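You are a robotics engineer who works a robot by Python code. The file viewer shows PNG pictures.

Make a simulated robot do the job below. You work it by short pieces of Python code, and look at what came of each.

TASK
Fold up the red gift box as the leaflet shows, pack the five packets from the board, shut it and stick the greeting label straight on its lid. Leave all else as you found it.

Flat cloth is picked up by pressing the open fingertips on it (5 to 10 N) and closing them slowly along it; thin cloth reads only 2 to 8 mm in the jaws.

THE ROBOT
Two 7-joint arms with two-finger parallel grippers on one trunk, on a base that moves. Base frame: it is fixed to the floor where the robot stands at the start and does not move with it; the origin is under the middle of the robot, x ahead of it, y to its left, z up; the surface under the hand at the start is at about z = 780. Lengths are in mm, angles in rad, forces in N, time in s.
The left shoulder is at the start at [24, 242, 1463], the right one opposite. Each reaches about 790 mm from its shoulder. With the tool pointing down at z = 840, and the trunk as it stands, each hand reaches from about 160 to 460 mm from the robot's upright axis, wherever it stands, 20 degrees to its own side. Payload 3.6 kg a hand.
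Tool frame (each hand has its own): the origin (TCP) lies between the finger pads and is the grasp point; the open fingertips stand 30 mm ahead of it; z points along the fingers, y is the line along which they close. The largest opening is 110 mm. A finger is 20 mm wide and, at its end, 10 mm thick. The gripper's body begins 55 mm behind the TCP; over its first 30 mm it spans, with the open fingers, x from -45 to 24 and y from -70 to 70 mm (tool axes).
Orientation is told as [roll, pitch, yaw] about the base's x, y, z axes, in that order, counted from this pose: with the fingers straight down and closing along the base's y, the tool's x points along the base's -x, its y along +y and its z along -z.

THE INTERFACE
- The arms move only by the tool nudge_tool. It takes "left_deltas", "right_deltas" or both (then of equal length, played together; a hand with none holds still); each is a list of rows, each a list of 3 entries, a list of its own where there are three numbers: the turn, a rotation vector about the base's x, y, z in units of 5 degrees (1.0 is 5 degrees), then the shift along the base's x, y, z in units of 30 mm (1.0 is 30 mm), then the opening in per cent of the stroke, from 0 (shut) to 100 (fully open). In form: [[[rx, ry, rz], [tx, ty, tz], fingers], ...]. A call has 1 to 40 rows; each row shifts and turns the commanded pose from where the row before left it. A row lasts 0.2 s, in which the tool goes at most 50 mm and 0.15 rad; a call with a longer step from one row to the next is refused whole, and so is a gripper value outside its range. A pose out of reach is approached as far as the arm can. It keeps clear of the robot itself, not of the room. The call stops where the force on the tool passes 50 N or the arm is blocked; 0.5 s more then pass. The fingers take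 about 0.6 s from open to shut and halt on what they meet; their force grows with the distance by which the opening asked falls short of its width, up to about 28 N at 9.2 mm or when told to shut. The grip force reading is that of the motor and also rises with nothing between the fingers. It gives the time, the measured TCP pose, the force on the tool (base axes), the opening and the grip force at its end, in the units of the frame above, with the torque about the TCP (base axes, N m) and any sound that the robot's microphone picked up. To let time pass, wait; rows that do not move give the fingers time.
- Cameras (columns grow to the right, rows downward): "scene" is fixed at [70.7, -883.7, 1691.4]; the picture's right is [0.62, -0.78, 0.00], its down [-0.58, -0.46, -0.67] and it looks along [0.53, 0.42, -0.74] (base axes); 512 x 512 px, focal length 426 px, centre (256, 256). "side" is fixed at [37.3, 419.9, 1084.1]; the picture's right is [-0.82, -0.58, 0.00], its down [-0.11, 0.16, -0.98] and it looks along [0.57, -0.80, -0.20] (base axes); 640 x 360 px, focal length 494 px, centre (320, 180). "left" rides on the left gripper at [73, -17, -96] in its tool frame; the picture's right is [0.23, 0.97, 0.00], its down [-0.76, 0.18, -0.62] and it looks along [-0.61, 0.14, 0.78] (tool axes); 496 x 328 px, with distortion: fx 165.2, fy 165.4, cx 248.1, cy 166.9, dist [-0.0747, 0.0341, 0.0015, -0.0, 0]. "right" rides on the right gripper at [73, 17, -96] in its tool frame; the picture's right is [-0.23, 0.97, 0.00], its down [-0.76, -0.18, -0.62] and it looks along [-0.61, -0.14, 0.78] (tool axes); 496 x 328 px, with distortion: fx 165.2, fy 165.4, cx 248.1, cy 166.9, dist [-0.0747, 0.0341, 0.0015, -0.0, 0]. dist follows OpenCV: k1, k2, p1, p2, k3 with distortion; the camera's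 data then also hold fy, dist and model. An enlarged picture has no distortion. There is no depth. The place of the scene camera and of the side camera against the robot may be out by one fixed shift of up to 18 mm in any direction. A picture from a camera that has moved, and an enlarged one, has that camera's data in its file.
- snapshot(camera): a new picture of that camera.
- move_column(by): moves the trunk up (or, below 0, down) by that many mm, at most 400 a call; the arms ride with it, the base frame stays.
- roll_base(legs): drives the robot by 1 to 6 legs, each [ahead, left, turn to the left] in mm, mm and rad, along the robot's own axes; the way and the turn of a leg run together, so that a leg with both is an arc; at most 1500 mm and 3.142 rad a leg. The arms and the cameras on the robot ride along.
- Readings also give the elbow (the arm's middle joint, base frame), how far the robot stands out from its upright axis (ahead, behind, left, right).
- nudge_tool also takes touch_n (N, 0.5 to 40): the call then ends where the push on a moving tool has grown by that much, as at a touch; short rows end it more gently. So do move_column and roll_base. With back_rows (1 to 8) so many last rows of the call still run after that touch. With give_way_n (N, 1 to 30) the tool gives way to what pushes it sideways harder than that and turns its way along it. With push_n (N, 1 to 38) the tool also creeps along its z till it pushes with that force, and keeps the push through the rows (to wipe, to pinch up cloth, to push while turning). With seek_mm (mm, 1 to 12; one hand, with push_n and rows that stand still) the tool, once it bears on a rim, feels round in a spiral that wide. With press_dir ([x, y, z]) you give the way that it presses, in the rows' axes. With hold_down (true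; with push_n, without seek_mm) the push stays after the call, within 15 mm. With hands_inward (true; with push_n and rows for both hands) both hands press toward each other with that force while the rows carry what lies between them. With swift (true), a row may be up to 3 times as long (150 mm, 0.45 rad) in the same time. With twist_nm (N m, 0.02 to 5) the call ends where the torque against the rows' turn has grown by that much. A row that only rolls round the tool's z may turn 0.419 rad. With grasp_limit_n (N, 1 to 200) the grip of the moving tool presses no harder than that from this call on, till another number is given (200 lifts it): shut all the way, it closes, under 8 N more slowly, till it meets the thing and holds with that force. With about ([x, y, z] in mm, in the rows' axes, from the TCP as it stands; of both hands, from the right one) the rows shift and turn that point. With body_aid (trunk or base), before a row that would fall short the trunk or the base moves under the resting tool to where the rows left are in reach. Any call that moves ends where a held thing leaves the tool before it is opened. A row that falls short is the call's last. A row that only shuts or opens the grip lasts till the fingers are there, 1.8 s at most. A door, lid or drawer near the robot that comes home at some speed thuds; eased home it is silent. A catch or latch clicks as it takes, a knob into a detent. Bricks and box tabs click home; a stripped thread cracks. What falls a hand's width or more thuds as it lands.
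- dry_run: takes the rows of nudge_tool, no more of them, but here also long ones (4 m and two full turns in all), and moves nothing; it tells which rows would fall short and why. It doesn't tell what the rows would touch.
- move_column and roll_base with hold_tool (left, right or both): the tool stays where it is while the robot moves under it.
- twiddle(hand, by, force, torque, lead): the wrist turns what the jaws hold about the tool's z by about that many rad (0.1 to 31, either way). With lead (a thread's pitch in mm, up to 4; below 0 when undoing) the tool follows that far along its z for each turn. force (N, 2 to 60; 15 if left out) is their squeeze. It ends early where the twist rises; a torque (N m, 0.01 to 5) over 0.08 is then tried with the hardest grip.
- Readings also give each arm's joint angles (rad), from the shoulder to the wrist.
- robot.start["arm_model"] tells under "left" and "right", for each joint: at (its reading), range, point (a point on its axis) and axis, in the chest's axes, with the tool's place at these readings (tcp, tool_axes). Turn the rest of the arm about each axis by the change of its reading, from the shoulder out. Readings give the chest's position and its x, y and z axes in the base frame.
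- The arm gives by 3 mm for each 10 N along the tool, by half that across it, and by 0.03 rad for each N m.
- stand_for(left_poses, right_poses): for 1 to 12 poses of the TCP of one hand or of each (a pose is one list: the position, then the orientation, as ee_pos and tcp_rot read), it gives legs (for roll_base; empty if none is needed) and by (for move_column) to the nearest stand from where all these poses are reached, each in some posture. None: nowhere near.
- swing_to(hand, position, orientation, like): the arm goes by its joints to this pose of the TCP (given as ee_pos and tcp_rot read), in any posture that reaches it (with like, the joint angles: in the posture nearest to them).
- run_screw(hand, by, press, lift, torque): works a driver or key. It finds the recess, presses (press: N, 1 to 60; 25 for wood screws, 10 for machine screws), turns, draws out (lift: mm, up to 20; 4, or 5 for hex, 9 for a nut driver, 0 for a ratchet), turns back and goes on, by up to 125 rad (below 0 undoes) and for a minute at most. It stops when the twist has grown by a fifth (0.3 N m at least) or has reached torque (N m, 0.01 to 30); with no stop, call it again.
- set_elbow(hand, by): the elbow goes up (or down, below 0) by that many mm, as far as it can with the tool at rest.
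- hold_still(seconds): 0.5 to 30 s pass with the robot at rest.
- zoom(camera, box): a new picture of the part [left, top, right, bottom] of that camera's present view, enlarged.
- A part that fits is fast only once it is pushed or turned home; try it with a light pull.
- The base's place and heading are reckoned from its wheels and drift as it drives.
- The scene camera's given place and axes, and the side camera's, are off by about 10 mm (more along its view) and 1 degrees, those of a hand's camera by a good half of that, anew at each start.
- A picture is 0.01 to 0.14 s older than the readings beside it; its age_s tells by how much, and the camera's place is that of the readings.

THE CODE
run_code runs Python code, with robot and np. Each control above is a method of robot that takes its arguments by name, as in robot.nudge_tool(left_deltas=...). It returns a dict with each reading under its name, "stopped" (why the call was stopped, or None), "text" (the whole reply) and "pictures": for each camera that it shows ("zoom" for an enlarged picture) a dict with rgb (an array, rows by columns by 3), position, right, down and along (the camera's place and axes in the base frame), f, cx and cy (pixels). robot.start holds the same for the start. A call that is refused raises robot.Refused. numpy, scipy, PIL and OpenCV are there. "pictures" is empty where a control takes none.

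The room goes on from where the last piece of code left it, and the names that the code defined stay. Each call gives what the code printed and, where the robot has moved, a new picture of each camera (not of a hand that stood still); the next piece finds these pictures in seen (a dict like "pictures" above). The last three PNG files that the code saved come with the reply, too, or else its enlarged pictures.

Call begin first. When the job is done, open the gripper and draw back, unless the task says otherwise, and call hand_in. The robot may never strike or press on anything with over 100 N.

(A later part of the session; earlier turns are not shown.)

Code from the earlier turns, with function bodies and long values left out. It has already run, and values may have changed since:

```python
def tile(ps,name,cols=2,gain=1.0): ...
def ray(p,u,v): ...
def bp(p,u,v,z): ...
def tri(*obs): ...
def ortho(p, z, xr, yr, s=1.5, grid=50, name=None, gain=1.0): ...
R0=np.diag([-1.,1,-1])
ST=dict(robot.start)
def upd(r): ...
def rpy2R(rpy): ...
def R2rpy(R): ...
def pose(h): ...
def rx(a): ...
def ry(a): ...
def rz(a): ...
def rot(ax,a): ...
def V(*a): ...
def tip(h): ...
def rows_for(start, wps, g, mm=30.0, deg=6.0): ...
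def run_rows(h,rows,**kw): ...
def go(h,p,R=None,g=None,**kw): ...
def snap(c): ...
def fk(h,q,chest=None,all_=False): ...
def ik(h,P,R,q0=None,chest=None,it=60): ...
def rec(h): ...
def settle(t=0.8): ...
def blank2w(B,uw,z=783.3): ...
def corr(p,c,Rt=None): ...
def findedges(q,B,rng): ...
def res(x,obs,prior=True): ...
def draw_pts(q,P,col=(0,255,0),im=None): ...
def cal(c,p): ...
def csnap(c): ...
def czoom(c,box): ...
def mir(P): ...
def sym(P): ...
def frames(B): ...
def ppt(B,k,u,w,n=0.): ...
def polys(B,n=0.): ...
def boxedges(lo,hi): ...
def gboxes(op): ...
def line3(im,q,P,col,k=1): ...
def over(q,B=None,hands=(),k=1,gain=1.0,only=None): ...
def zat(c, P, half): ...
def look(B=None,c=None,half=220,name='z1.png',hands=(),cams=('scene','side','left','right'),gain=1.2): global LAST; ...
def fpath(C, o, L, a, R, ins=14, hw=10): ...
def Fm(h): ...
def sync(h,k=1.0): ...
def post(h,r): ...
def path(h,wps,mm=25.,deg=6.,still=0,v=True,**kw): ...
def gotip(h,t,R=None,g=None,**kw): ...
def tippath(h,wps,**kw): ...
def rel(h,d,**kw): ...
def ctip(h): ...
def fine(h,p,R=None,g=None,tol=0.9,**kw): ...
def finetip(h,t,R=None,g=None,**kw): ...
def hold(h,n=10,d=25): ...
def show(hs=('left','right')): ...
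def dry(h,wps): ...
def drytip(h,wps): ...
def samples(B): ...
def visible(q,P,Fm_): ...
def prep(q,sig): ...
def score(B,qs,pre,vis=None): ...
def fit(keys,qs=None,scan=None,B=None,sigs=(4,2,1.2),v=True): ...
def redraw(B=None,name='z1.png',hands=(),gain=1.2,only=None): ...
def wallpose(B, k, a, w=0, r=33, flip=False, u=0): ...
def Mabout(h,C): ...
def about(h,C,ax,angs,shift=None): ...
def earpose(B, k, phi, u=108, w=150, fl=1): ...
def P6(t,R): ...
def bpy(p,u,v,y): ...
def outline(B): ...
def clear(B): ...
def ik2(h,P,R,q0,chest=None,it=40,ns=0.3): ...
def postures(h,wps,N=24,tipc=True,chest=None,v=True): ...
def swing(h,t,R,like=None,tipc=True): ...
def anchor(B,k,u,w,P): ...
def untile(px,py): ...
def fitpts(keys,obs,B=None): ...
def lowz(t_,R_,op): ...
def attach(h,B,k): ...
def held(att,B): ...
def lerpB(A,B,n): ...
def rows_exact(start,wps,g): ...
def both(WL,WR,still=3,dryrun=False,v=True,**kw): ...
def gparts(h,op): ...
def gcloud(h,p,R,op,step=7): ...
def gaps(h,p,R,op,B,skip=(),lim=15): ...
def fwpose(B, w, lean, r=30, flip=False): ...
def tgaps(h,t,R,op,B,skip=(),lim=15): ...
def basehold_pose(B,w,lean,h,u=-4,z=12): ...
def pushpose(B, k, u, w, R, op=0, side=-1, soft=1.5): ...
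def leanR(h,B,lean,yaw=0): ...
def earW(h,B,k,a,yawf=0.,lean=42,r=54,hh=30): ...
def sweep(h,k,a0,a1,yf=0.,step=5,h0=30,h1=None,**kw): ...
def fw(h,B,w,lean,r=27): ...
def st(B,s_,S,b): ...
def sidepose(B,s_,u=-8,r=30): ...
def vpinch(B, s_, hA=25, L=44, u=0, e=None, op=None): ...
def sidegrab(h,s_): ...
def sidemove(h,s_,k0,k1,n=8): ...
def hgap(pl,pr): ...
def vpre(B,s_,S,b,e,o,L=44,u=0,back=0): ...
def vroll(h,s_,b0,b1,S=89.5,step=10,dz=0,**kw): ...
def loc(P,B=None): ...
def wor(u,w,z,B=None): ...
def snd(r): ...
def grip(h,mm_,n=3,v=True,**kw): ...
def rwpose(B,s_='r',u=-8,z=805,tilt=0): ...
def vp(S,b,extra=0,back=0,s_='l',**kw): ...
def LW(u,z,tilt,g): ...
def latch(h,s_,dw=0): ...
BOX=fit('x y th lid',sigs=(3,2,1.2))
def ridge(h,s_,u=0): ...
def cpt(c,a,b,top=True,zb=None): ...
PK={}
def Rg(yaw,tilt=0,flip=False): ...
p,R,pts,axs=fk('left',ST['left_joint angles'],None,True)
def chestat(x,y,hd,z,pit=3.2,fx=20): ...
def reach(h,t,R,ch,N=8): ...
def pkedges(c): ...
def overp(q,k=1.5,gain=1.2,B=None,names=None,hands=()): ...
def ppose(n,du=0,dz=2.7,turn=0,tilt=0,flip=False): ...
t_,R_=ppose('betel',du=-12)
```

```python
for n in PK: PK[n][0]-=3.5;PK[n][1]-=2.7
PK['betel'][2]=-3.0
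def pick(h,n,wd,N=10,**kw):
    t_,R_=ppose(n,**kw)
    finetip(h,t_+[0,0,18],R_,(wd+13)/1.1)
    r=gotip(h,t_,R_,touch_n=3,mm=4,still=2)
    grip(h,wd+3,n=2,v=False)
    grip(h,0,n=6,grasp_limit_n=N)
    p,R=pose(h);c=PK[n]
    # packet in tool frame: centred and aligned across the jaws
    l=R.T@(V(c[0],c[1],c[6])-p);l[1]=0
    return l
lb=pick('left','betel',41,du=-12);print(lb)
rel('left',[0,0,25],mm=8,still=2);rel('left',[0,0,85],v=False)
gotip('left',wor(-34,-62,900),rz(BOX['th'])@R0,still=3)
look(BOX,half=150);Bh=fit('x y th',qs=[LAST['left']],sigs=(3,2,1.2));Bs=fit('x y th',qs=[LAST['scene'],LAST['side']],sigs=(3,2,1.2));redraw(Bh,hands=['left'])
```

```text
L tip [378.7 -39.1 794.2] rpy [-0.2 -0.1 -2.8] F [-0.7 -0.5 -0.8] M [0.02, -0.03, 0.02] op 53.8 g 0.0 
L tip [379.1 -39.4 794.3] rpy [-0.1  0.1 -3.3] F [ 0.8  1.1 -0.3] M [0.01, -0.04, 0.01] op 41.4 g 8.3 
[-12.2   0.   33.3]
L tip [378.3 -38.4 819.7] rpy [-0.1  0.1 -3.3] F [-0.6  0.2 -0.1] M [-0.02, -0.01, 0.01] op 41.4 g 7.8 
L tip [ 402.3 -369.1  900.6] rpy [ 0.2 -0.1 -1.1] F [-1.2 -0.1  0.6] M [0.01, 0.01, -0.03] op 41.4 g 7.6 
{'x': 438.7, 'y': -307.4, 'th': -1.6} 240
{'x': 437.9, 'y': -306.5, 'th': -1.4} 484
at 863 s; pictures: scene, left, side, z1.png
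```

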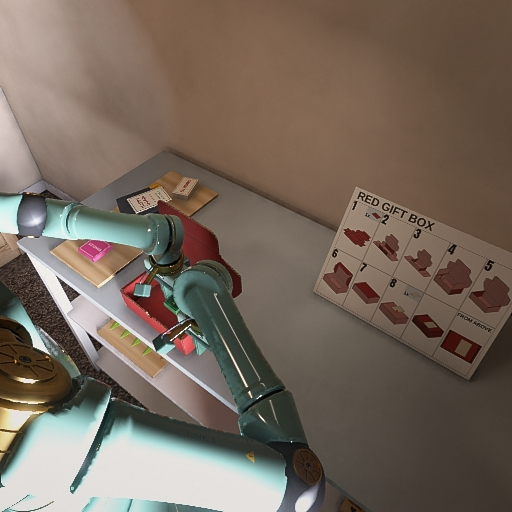

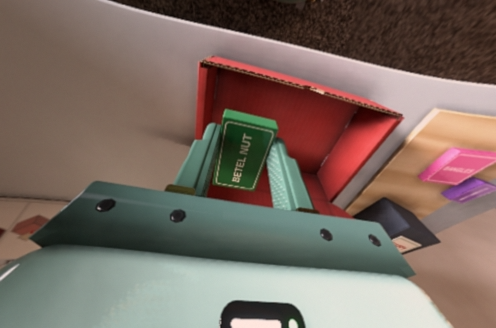

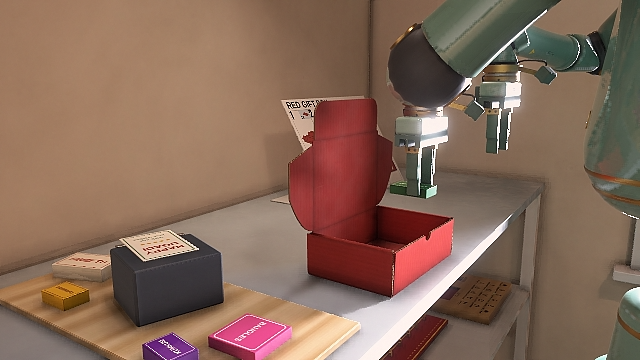

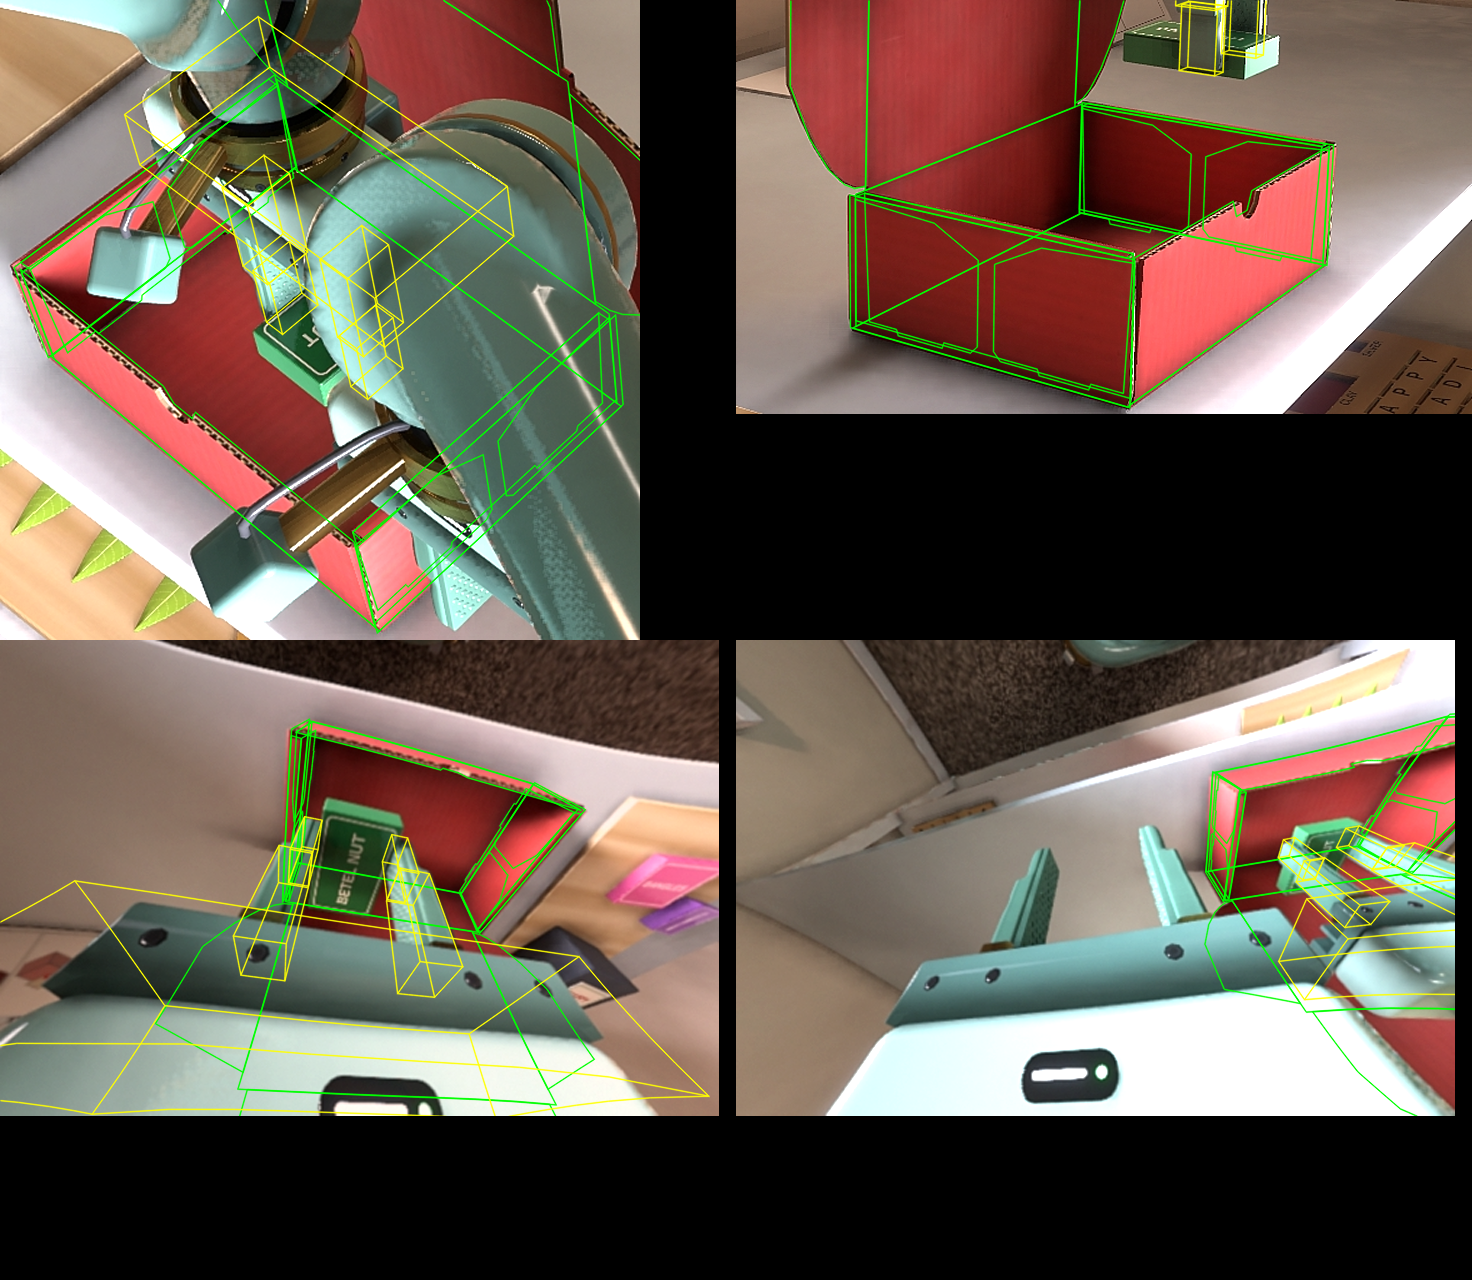

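```python
BOX.update(x=438.4,y=-307.0,th=-1.5)
INB={}
def place(h,n,l,u,w,R,wd,yaw=0,op=6,hi=900):
    # l: packet bottom centre in tool frame
    def T(z): return wor(u,w,z)-R@l
    go(h,T(hi-3),R,v=False);fine(h,T(812),R,mm=15)
    r=go(h,T(780.5),R,touch_n=2.5,mm=3)
    p,Rr=pose(h);b=p+Rr@l;print('set at',loc(b))
    INB[n]=loc(b)
    grip(h,wd+op,n=4)
    rel(h,[0,0,25],mm=8,v=False);rel(h,[0,0,hi-783-25],still=2,v=False)
    PK[n][:3]=[b[0],b[1],BOX['th']+yaw];PK[n][5]+=783.3-PK[n][6];PK[n][6]=783.3
place('left','betel',lb,-25,-62,rz(BOX['th'])@R0,41)
q1=csnap('left')
t_,R_=ppose('kumkum')
gotip('left',V(400,-100,910),None,v=False);gotip('left',t_+[0,0,110],R_,51/1.1,v=False);finetip('left',t_+[0,0,40],R_)
tile([overp(q1,2,names=['betel']),overp(zat('left',cpt(PK['kumkum'],0,0),60),2,names=['kumkum','bangles'])],'z1.png')
```

```text
L tip [ 400.6 -369.2  787.2] rpy [-0.1  0.  -1.4] F [ 0.8 -0.7  1.1] M [-0.03, -0.08, -0.02] op 41.4 g 8.2 STOP: stopped in row 11 (left hand): the force on the tool changed by as muc
set at [-23.9 -63.1 783.9]
L tip [ 400.  -367.9  786.3] rpy [-0.1  0.  -1.4] F [0.  0.1 0.2] M [0.01, 0.02, -0.01] op 47.5 g 0.1
at 884 s; pictures: scene, left, side, z1.png
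```

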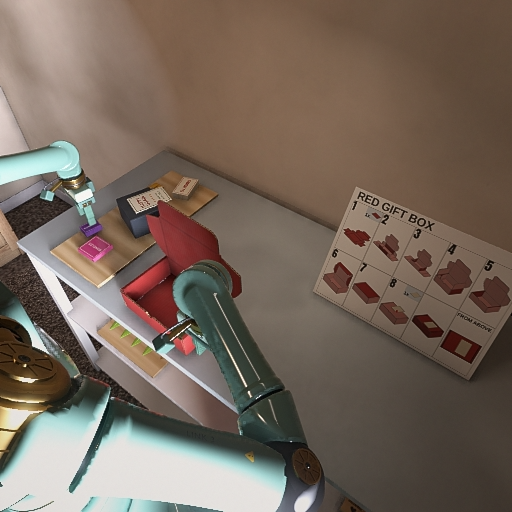

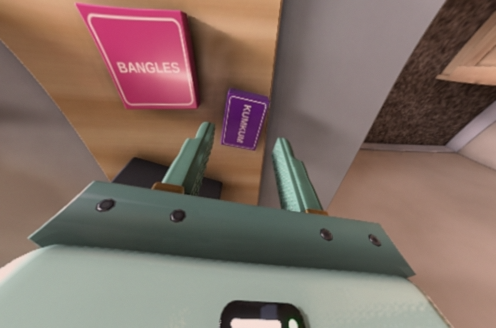

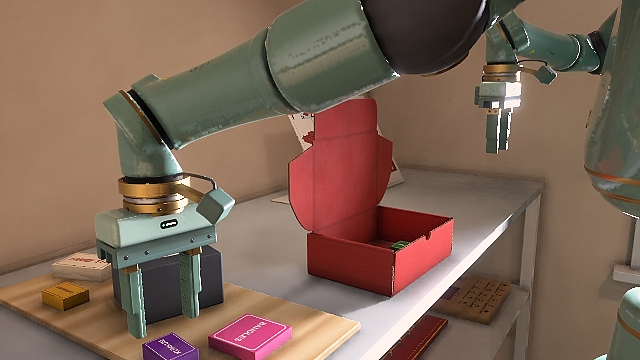

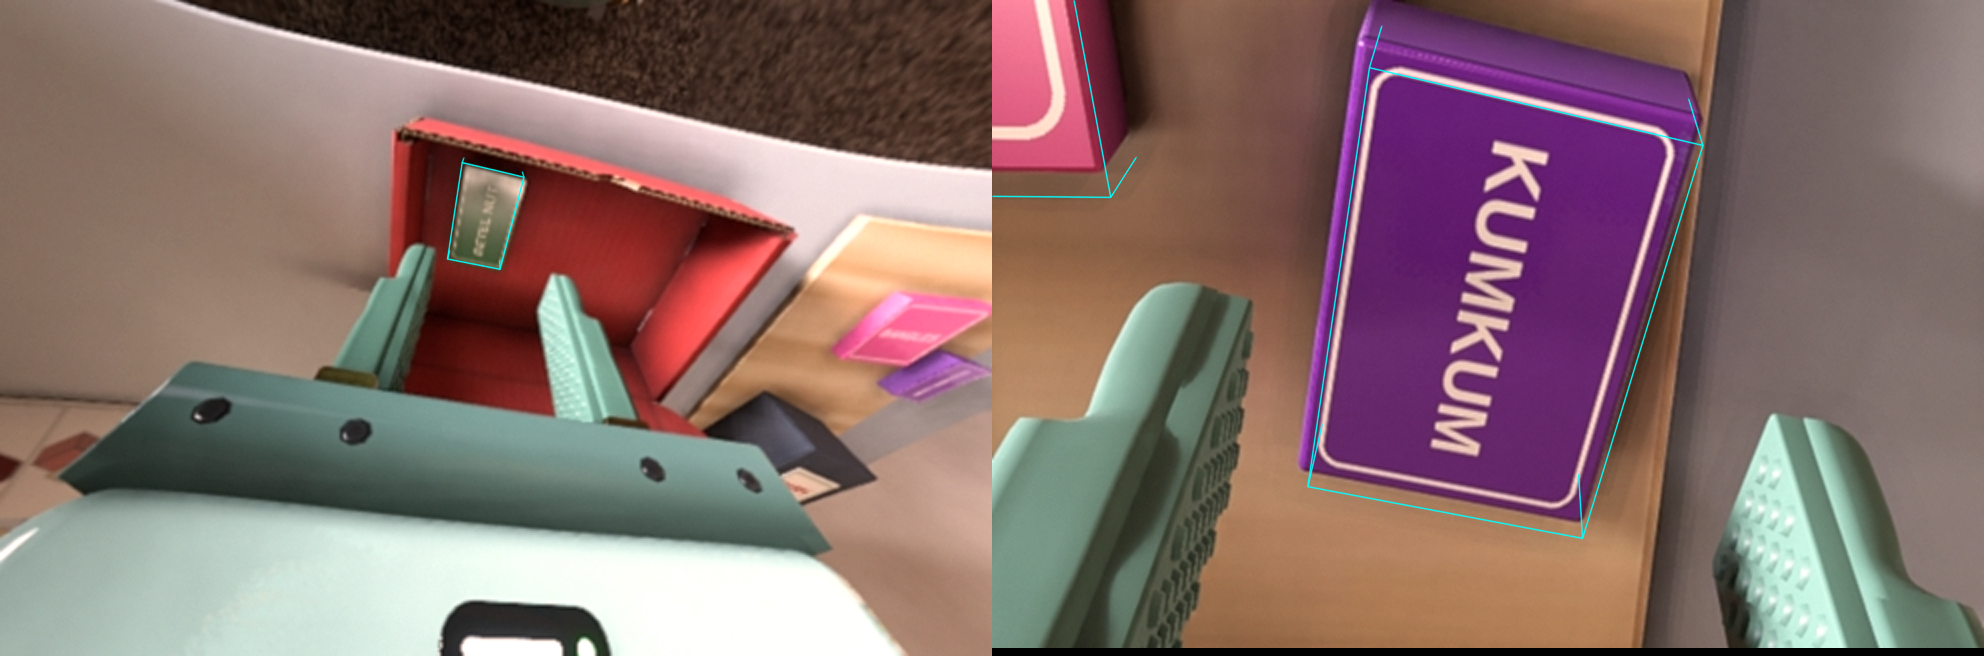

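```python
PK['kumkum'][0]-=3;PK['kumkum'][1]-=0.5
lk=pick('left','kumkum',37.5);print(lk)
assert ST['left_opening']>33
rel('left',[0,0,25],mm=8,still=2,v=False);rel('left',[0,0,85],v=False)
gotip('left',V(410,-100,905),rz(BOX['th'])@R0,v=False)
place('left','kumkum',lk,-28,65,rz(BOX['th'])@R0,37.5)
q1=csnap('left')
PK['bangles'][0]-=1
t_,R_=ppose('bangles',turn=-90)
gotip('left',V(400,-100,910),None,v=False);gotip('left',t_+[0,0,110],R_,83/1.1,v=False);finetip('left',t_+[0,0,40],R_)
tile([overp(q1,2,names=['betel','kumkum']),overp(zat('left',cpt(PK['bangles'],0,0),75),2,names=['bangles'])],'z1.png')
```

```text
L tip [476.9 111.2 794.5] rpy [ 0.1  0.  -9. ] F [-0.6  0.5  0.3] M [0.0, 0.0, 0.03] op 50.7 g 0.0 
L tip [475.6 111.5 793.4] rpy [-0.1 -0.1 -8.9] F [-0.2  0.3  1. ] M [-0.03, -0.04, 0.0] op 37.6 g 8.5 
[ 0.5  0.  32.4]
L tip [ 412.1 -241.6  787.5] rpy [-0.1  0.  -1.4] F [ 0.2 -0.1 -0.1] M [0.03, 0.0, 0.0] op 37.4 g 7.8 STOP: stopped in row 11 (left hand): the force on the tool changed by as muc
set at [-28.5  64.7 785.1]
L tip [ 412.5 -241.7  787.1] rpy [-0.1  0.  -1.4] F [ 0.5 -0.3  0.2] M [0.01, 0.0, 0.03] op 43.6 g 0.0
at 914 s; pictures: scene, left, side, z1.png
```

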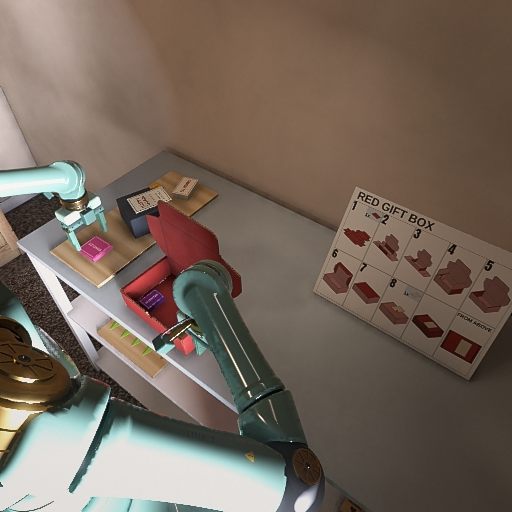

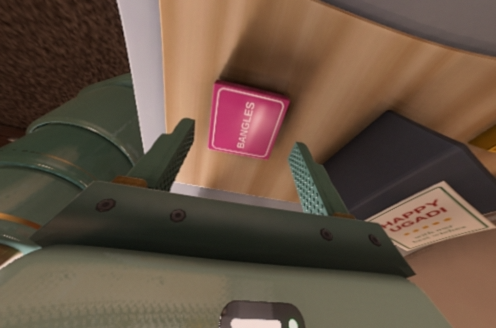

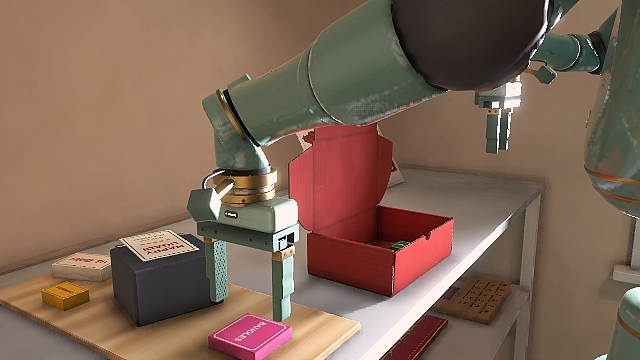

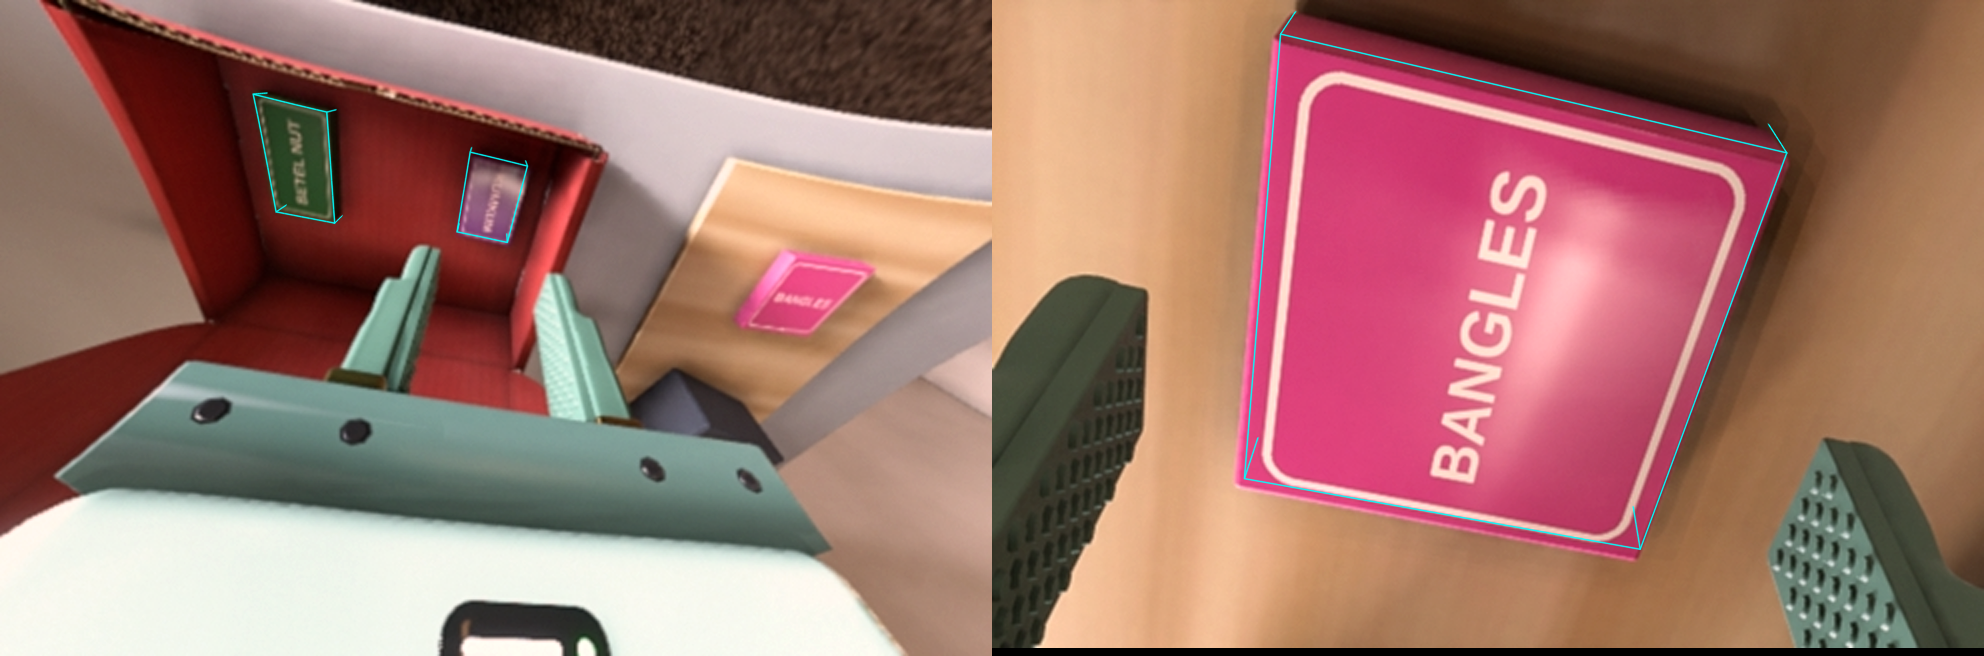

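```python
PK['bangles'][0]-=0.7;PK['bangles'][1]-=1.2
lg=pick('left','bangles',69.5,turn=-90);print(lg)
assert ST['left_opening']>63
rel('left',[0,0,25],mm=8,still=2,v=False);rel('left',[0,0,85],v=False)
Rp=rz(BOX['th']-90)@R0
gotip('left',V(400,-100,905),Rp,v=False)
place('left','bangles',lg,-20.5,2.5,Rp,69.5,op=5)
gotip('left',wor(-20,10,920),rz(BOX['th'])@R0,100,still=3)
tile([overp(csnap('left'),2,names=['betel','kumkum','bangles']),overp(zat('left',wor(0,0,790),130),2,names=['betel','kumkum','bangles'],B=BOX)],'z1.png')
```

```text
L tip [430.1  29.9 792.6] rpy [  0.1   0.  -86.9] F [ 0.  -0.3  0.3] M [0.02, 0.03, 0.03] op 82.2 g 0.0 
L tip [430.6  29.5 792.2] rpy [  0.1  -0.2 -87. ] F [0.2 0.1 2.6] M [-0.02, -0.02, 0.0] op 69.6 g 8.2 
[ 0.5  0.  31.2]
L tip [ 418.5 -305.8  786.7] rpy [ -0.1  -0.1 -91.4] F [ 0.2 -0.8 -0.1] M [0.0, -0.03, -0.04] op 69.6 g 8.6 STOP: stopped in row 11 (left hand): the force on the tool changed by as muc
set at [-19.9   1.2 785.5]
L tip [ 418.  -306.3  786.3] rpy [ -0.1  -0.1 -91.4] F [-0.1  0.4 -1. ] M [0.03, 0.02, 0.01] op 74.7 g 0.1 
L tip [ 417.8 -296.6  919.2] rpy [ 0.1  0.1 -1.8] F [-0.2  0.3  0.1] M [0.0, -0.02, -0.01] op 109.5 g 0.0
at 940 s; pictures: scene, left, side, z1.png
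```

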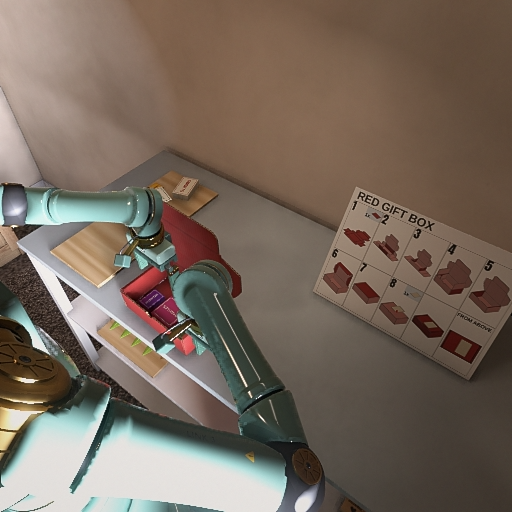

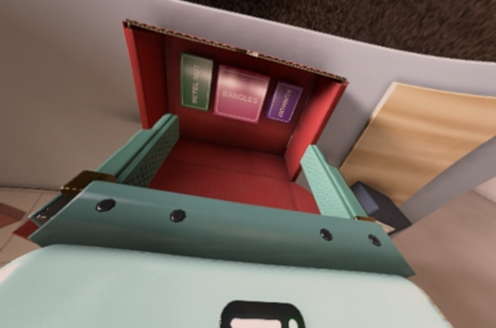

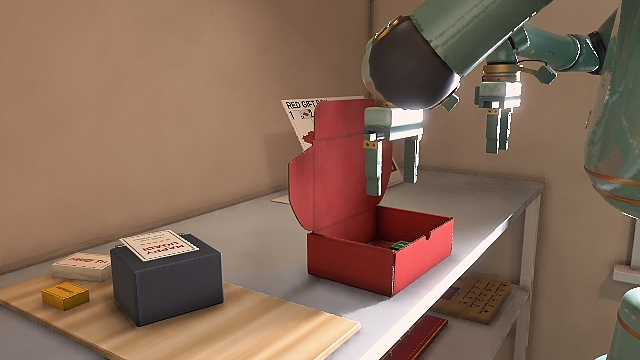

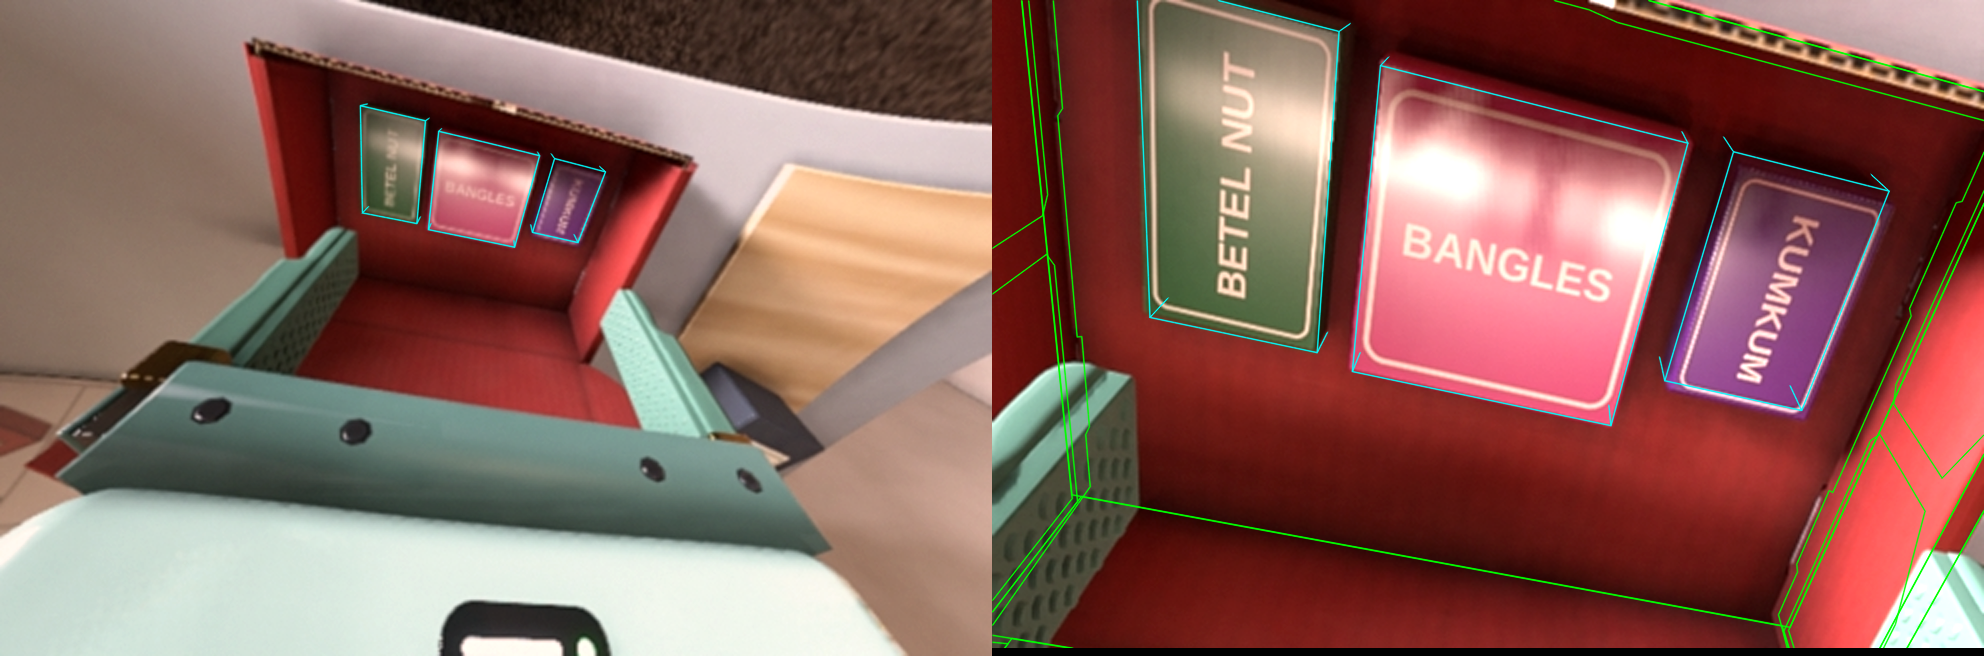

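```python
ch=chestat(5,-140,-48,1190)
for n,kw in(('sweets',dict(turn=-90,du=-15,tilt=8)),('turmeric',dict(du=-13))):
    t_,R_=ppose(n,**kw);print(n,t_,reach('left',t_,R_,ch),reach('left',t_+[0,0,130],R_,ch))
print(reach('left',wor(30,-35,786),Rg(-1.5,8),ch),reach('left',wor(20,60,920),Rg(-1.5),ch))
gotip('left',wor(-100,60,990),R0,v=False)
gotip('left',V(300,-80,1060),R0,50,v=False);gotip('right',V(290,-620,1060),R0,50,v=False)
r=upd(robot.move_column(by=-125));settle(0.5);sync('left');sync('right');show();print(ST['chest position'],ST['chest axes'],ST['left_elbow'],ST['right_elbow'],ST['stands out'])
```

```text
sweets [791.8  34.9 795.1] (np.float64(0.32), [1.0, 0.8, 0.9, 0.4, 0.3, -1.7, -0.9], [502.0, 20.0, 1075.0]) (np.float64(0.76), [1.3, 0.6, 1.4, 0.8, -0.3, -2.1, -1.0], [516.0, -51.0, 1129.0])
turmeric [711.2  97.3 793.7] (np.float64(1.01), [0.0, 1.1, 0.3, 1.1, 1.6, -1.9, 0.9], [430.0, 161.0, 1041.0]) (np.float64(0.82), [-0.3, 1.3, 0.6, 1.3, 2.0, -2.0, 1.2], [440.0, 197.0, 1126.0])
(np.float64(0.62), [0.9, 0.6, -1.2, 1.7, 1.5, -1.9, 2.4], [473.0, -56.0, 1025.0]) (np.float64(0.41), [1.6, 1.1, -1.7, 2.1, -2.2, 1.7, -1.8], [522.0, 32.0, 1185.0])
L tip [302.  -80.2 927.4] rpy [-0.1  1.7 -0.1] F [ 0.6  0.6 -0.4] M [0.0, -0.02, 0.02] op 55.4 g 0.0 
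R tip [ 295.4 -618.8  917.2] rpy [0.2 3.7 0.1] F [ 0.3  0.3 -0.3] M [0.0, 0.02, -0.01] op 54.7 g 0.0 
[52.7, -360.9, 1191.8] [[0.9897, -0.0014, -0.1433], [0.0014, 1.0, 0.0], [0.1433, -0.0001, 0.9897]] [170.2, 175.8, 1139.1] [189.7, -886.5, 1124.3] [366.0, 274.0, 601.0, 588.0]
at 948 s; pictures: scene, right, left, side
```

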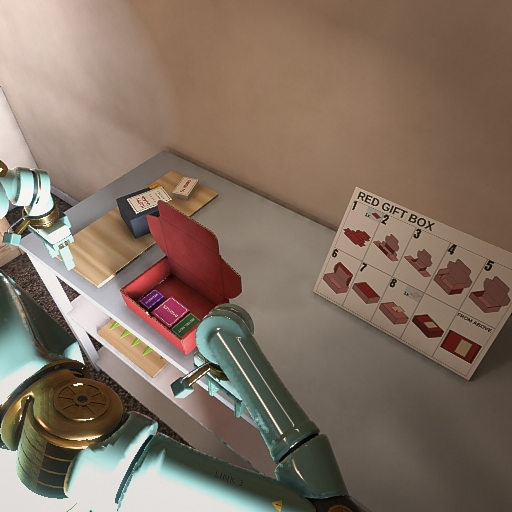

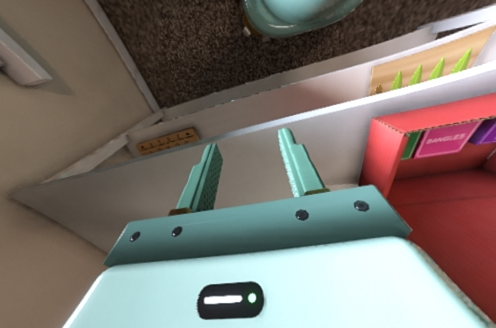

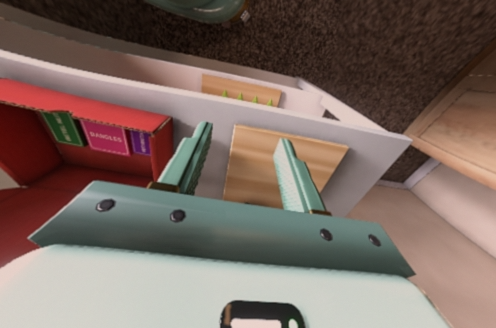

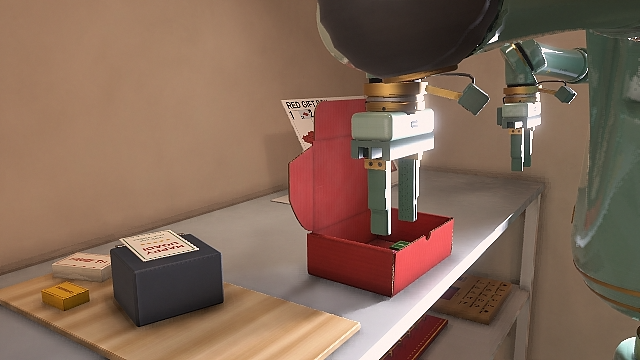

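```python
gotip('left',V(270,-70,930),R0,v=False)
gotip('right',V(300,-590,880),R0,v=False)
r=upd(robot.set_elbow(hand='right',by=-150));sync('right');print(ST['right_elbow'],ST['left_elbow'],ST['stands out'],ST['robot x, y, heading'])
def bstate(): return np.array(ST['robot x, y, heading'])
def drive_to(x,y):
    bx,by,hd=bstate();d=rz(np.degrees(hd)).T@V(x-bx,y-by,0)
    r=upd(robot.roll_base(legs=[[float(d[0]),float(d[1]),0.]]));print(r['stopped'],bstate());return r
def turn_to(a):
    r=upd(robot.roll_base(legs=[[0.,0.,float(np.radians(a)-bstate()[2])]]));print(r['stopped'],bstate());return r
drive_to(0,-260);turn_to(-20);print(ST['right_elbow'],ST['left_elbow'],tip('left'),tip('right'))
drive_to(5,-140);turn_to(-46);settle(0.8);sync('left');sync('right');show();print(ST['right_elbow'],ST['left_elbow'],ST['chest position'])
look(BOX,half=200,hands=['left'])
```

```text
SHORT ['left hand out of reach, approached as far as the arm can: row 1 (row 1: joint 4 at its end (1 is at the shoulder); short by 17.0 mm and 0.017 rad)']
[166.3, -818.9, 984.0] [172.0, 177.3, 1140.7] [362.0, 274.0, 601.0, 534.0] [1.2, -360.5, -0.002]
None [   2.3 -260.1   -0. ]
None [   0.9 -260.2   -0.3]
[-2.3, -746.9, 983.4] [341.4, 184.0, 1143.0] [378.4 -96.7 927.1] [ 202.6 -579.7  879.2]
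None [   5.7 -141.5   -0.3]
None [   3.6 -143.5   -0.8]
L tip [ 414.9 -164.1  927.7] rpy [ -0.1   1.6 -46.3] F [-0.1 -0.2  0.6] M [-0.02, 0.01, -0.02] op 55.4 g 0.1 
R tip [  43.2 -518.1  880.6] rpy [ -0.1   0.  -46.1] F [ 0.2 -0.1  0.4] M [-0.01, -0.02, -0.01] op 54.7 g 0.1 
[-215.6, -576.3, 984.1] [504.9, 107.0, 1139.5] [38.8, -180.8, 1192.2]
at 958 s; pictures: scene, right, left, side, z1.png
```

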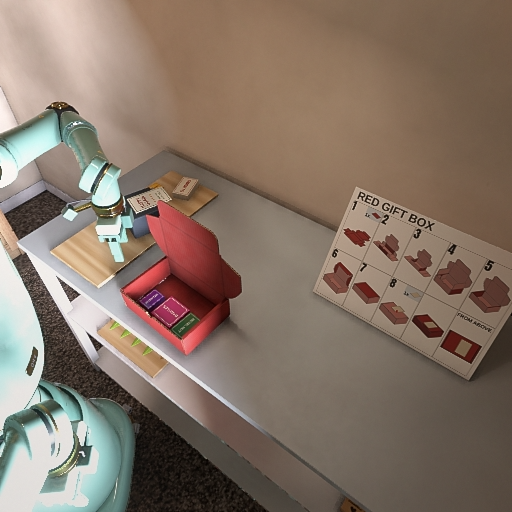

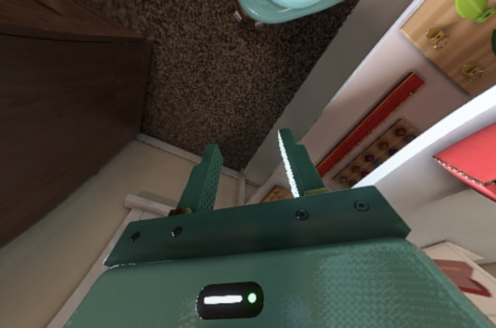

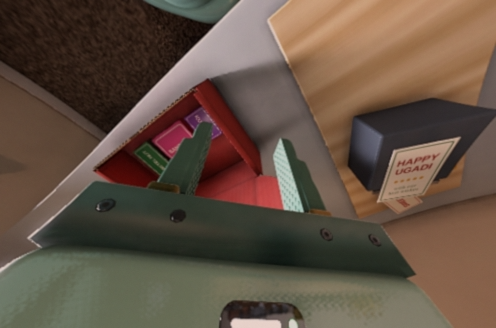

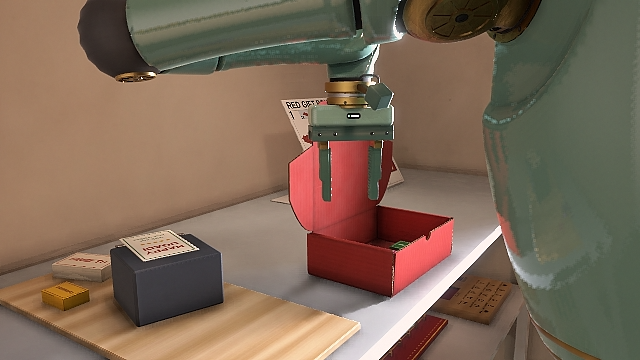

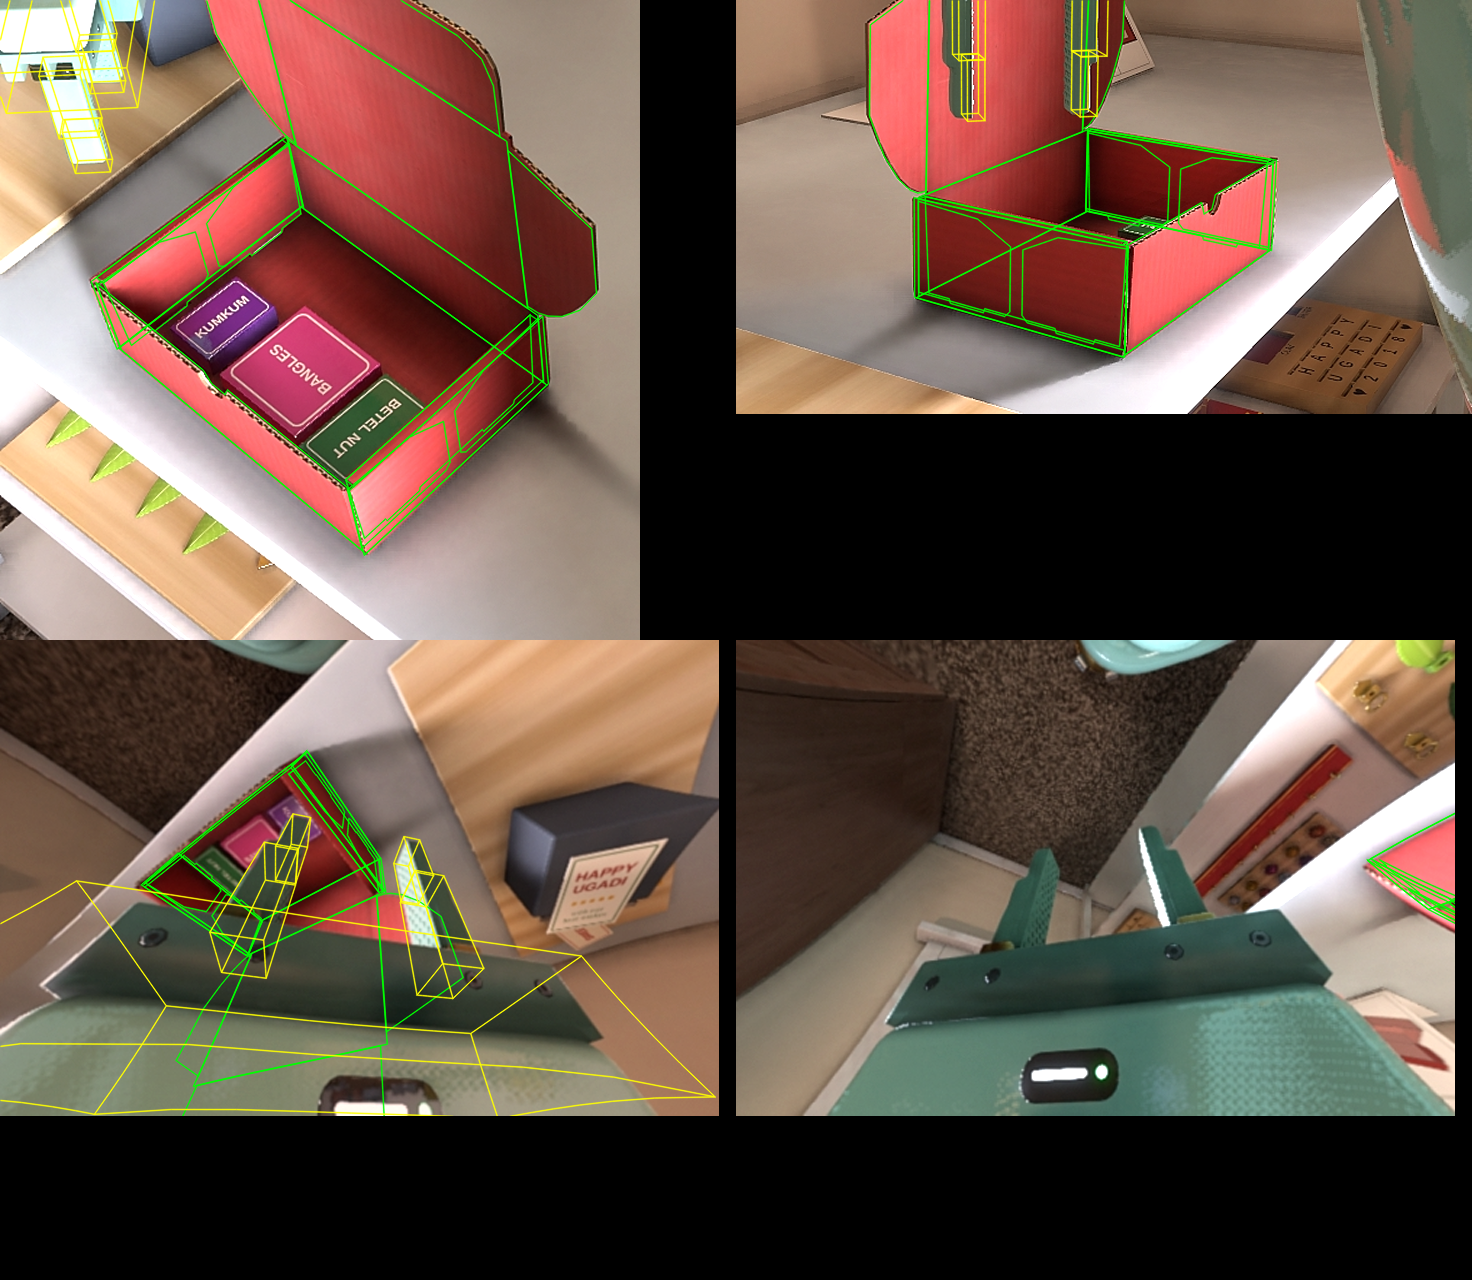

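```python
qr=LAST['right'];print('cabinet foot',[bp(qr,u,v,0).round() for u,v in((140,133),(150,40))])
t_,R_=ppose('turmeric',du=-13)
W=[(V(450,-60,935),Rg(-30)),(V(560,20,935),Rg(-10)),(t_+[0,0,135],R_),(t_,R_)]
print(drytip('left',W),ST['left_joint angles'])
tippath('left',W[:3],still=3);print(ST['left_elbow'],ST['left_joint angles'])
grip('left',52,v=False)
qa=csnap('left');za=zat('left',V(690,10,860),70)
finetip('left',t_+[0,0,85],R_)
tile([overp(qa,2),overp(za,2),overp(csnap('left'),2),overp(zat('left',cpt(PK['turmeric'],0,0),60),2,names=['turmeric'])],'z1.png')
```

```text
cabinet foot [array([ -398., -1264.,     0.]), array([-426., -691.,    0.])]
left hand would fall short: row 1 (row 1: joint 4 at its end (1 is at the shoulder); short by 106.0 mm and 0.279 rad; another posture of the arm reaches the last pose; with body_aid the robot looks for a place from which the rows are in reach) [1.127, 1.304, -1.122, 2.512, 2.072, -1.993, 1.827]
SHORT ['left hand out of reach, approached as far as the arm can: row 1 (row 1: joint 4 at its end (1 is at the shoulder); short by 17.0 mm and 0.035 rad)']
L tip [ 417.7 -160.4  928.2] rpy [  0.    1.6 -45.5] F [-0.2  0.   0.8] M [0.01, 0.01, 0.01] op 55.4 g 0.2 
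[507.4, 112.3, 1144.6] [1.121, 1.326, -1.117, 2.51, 2.068, -1.979, 1.813]
at 966 s; pictures: scene, left, side, z1.png
```

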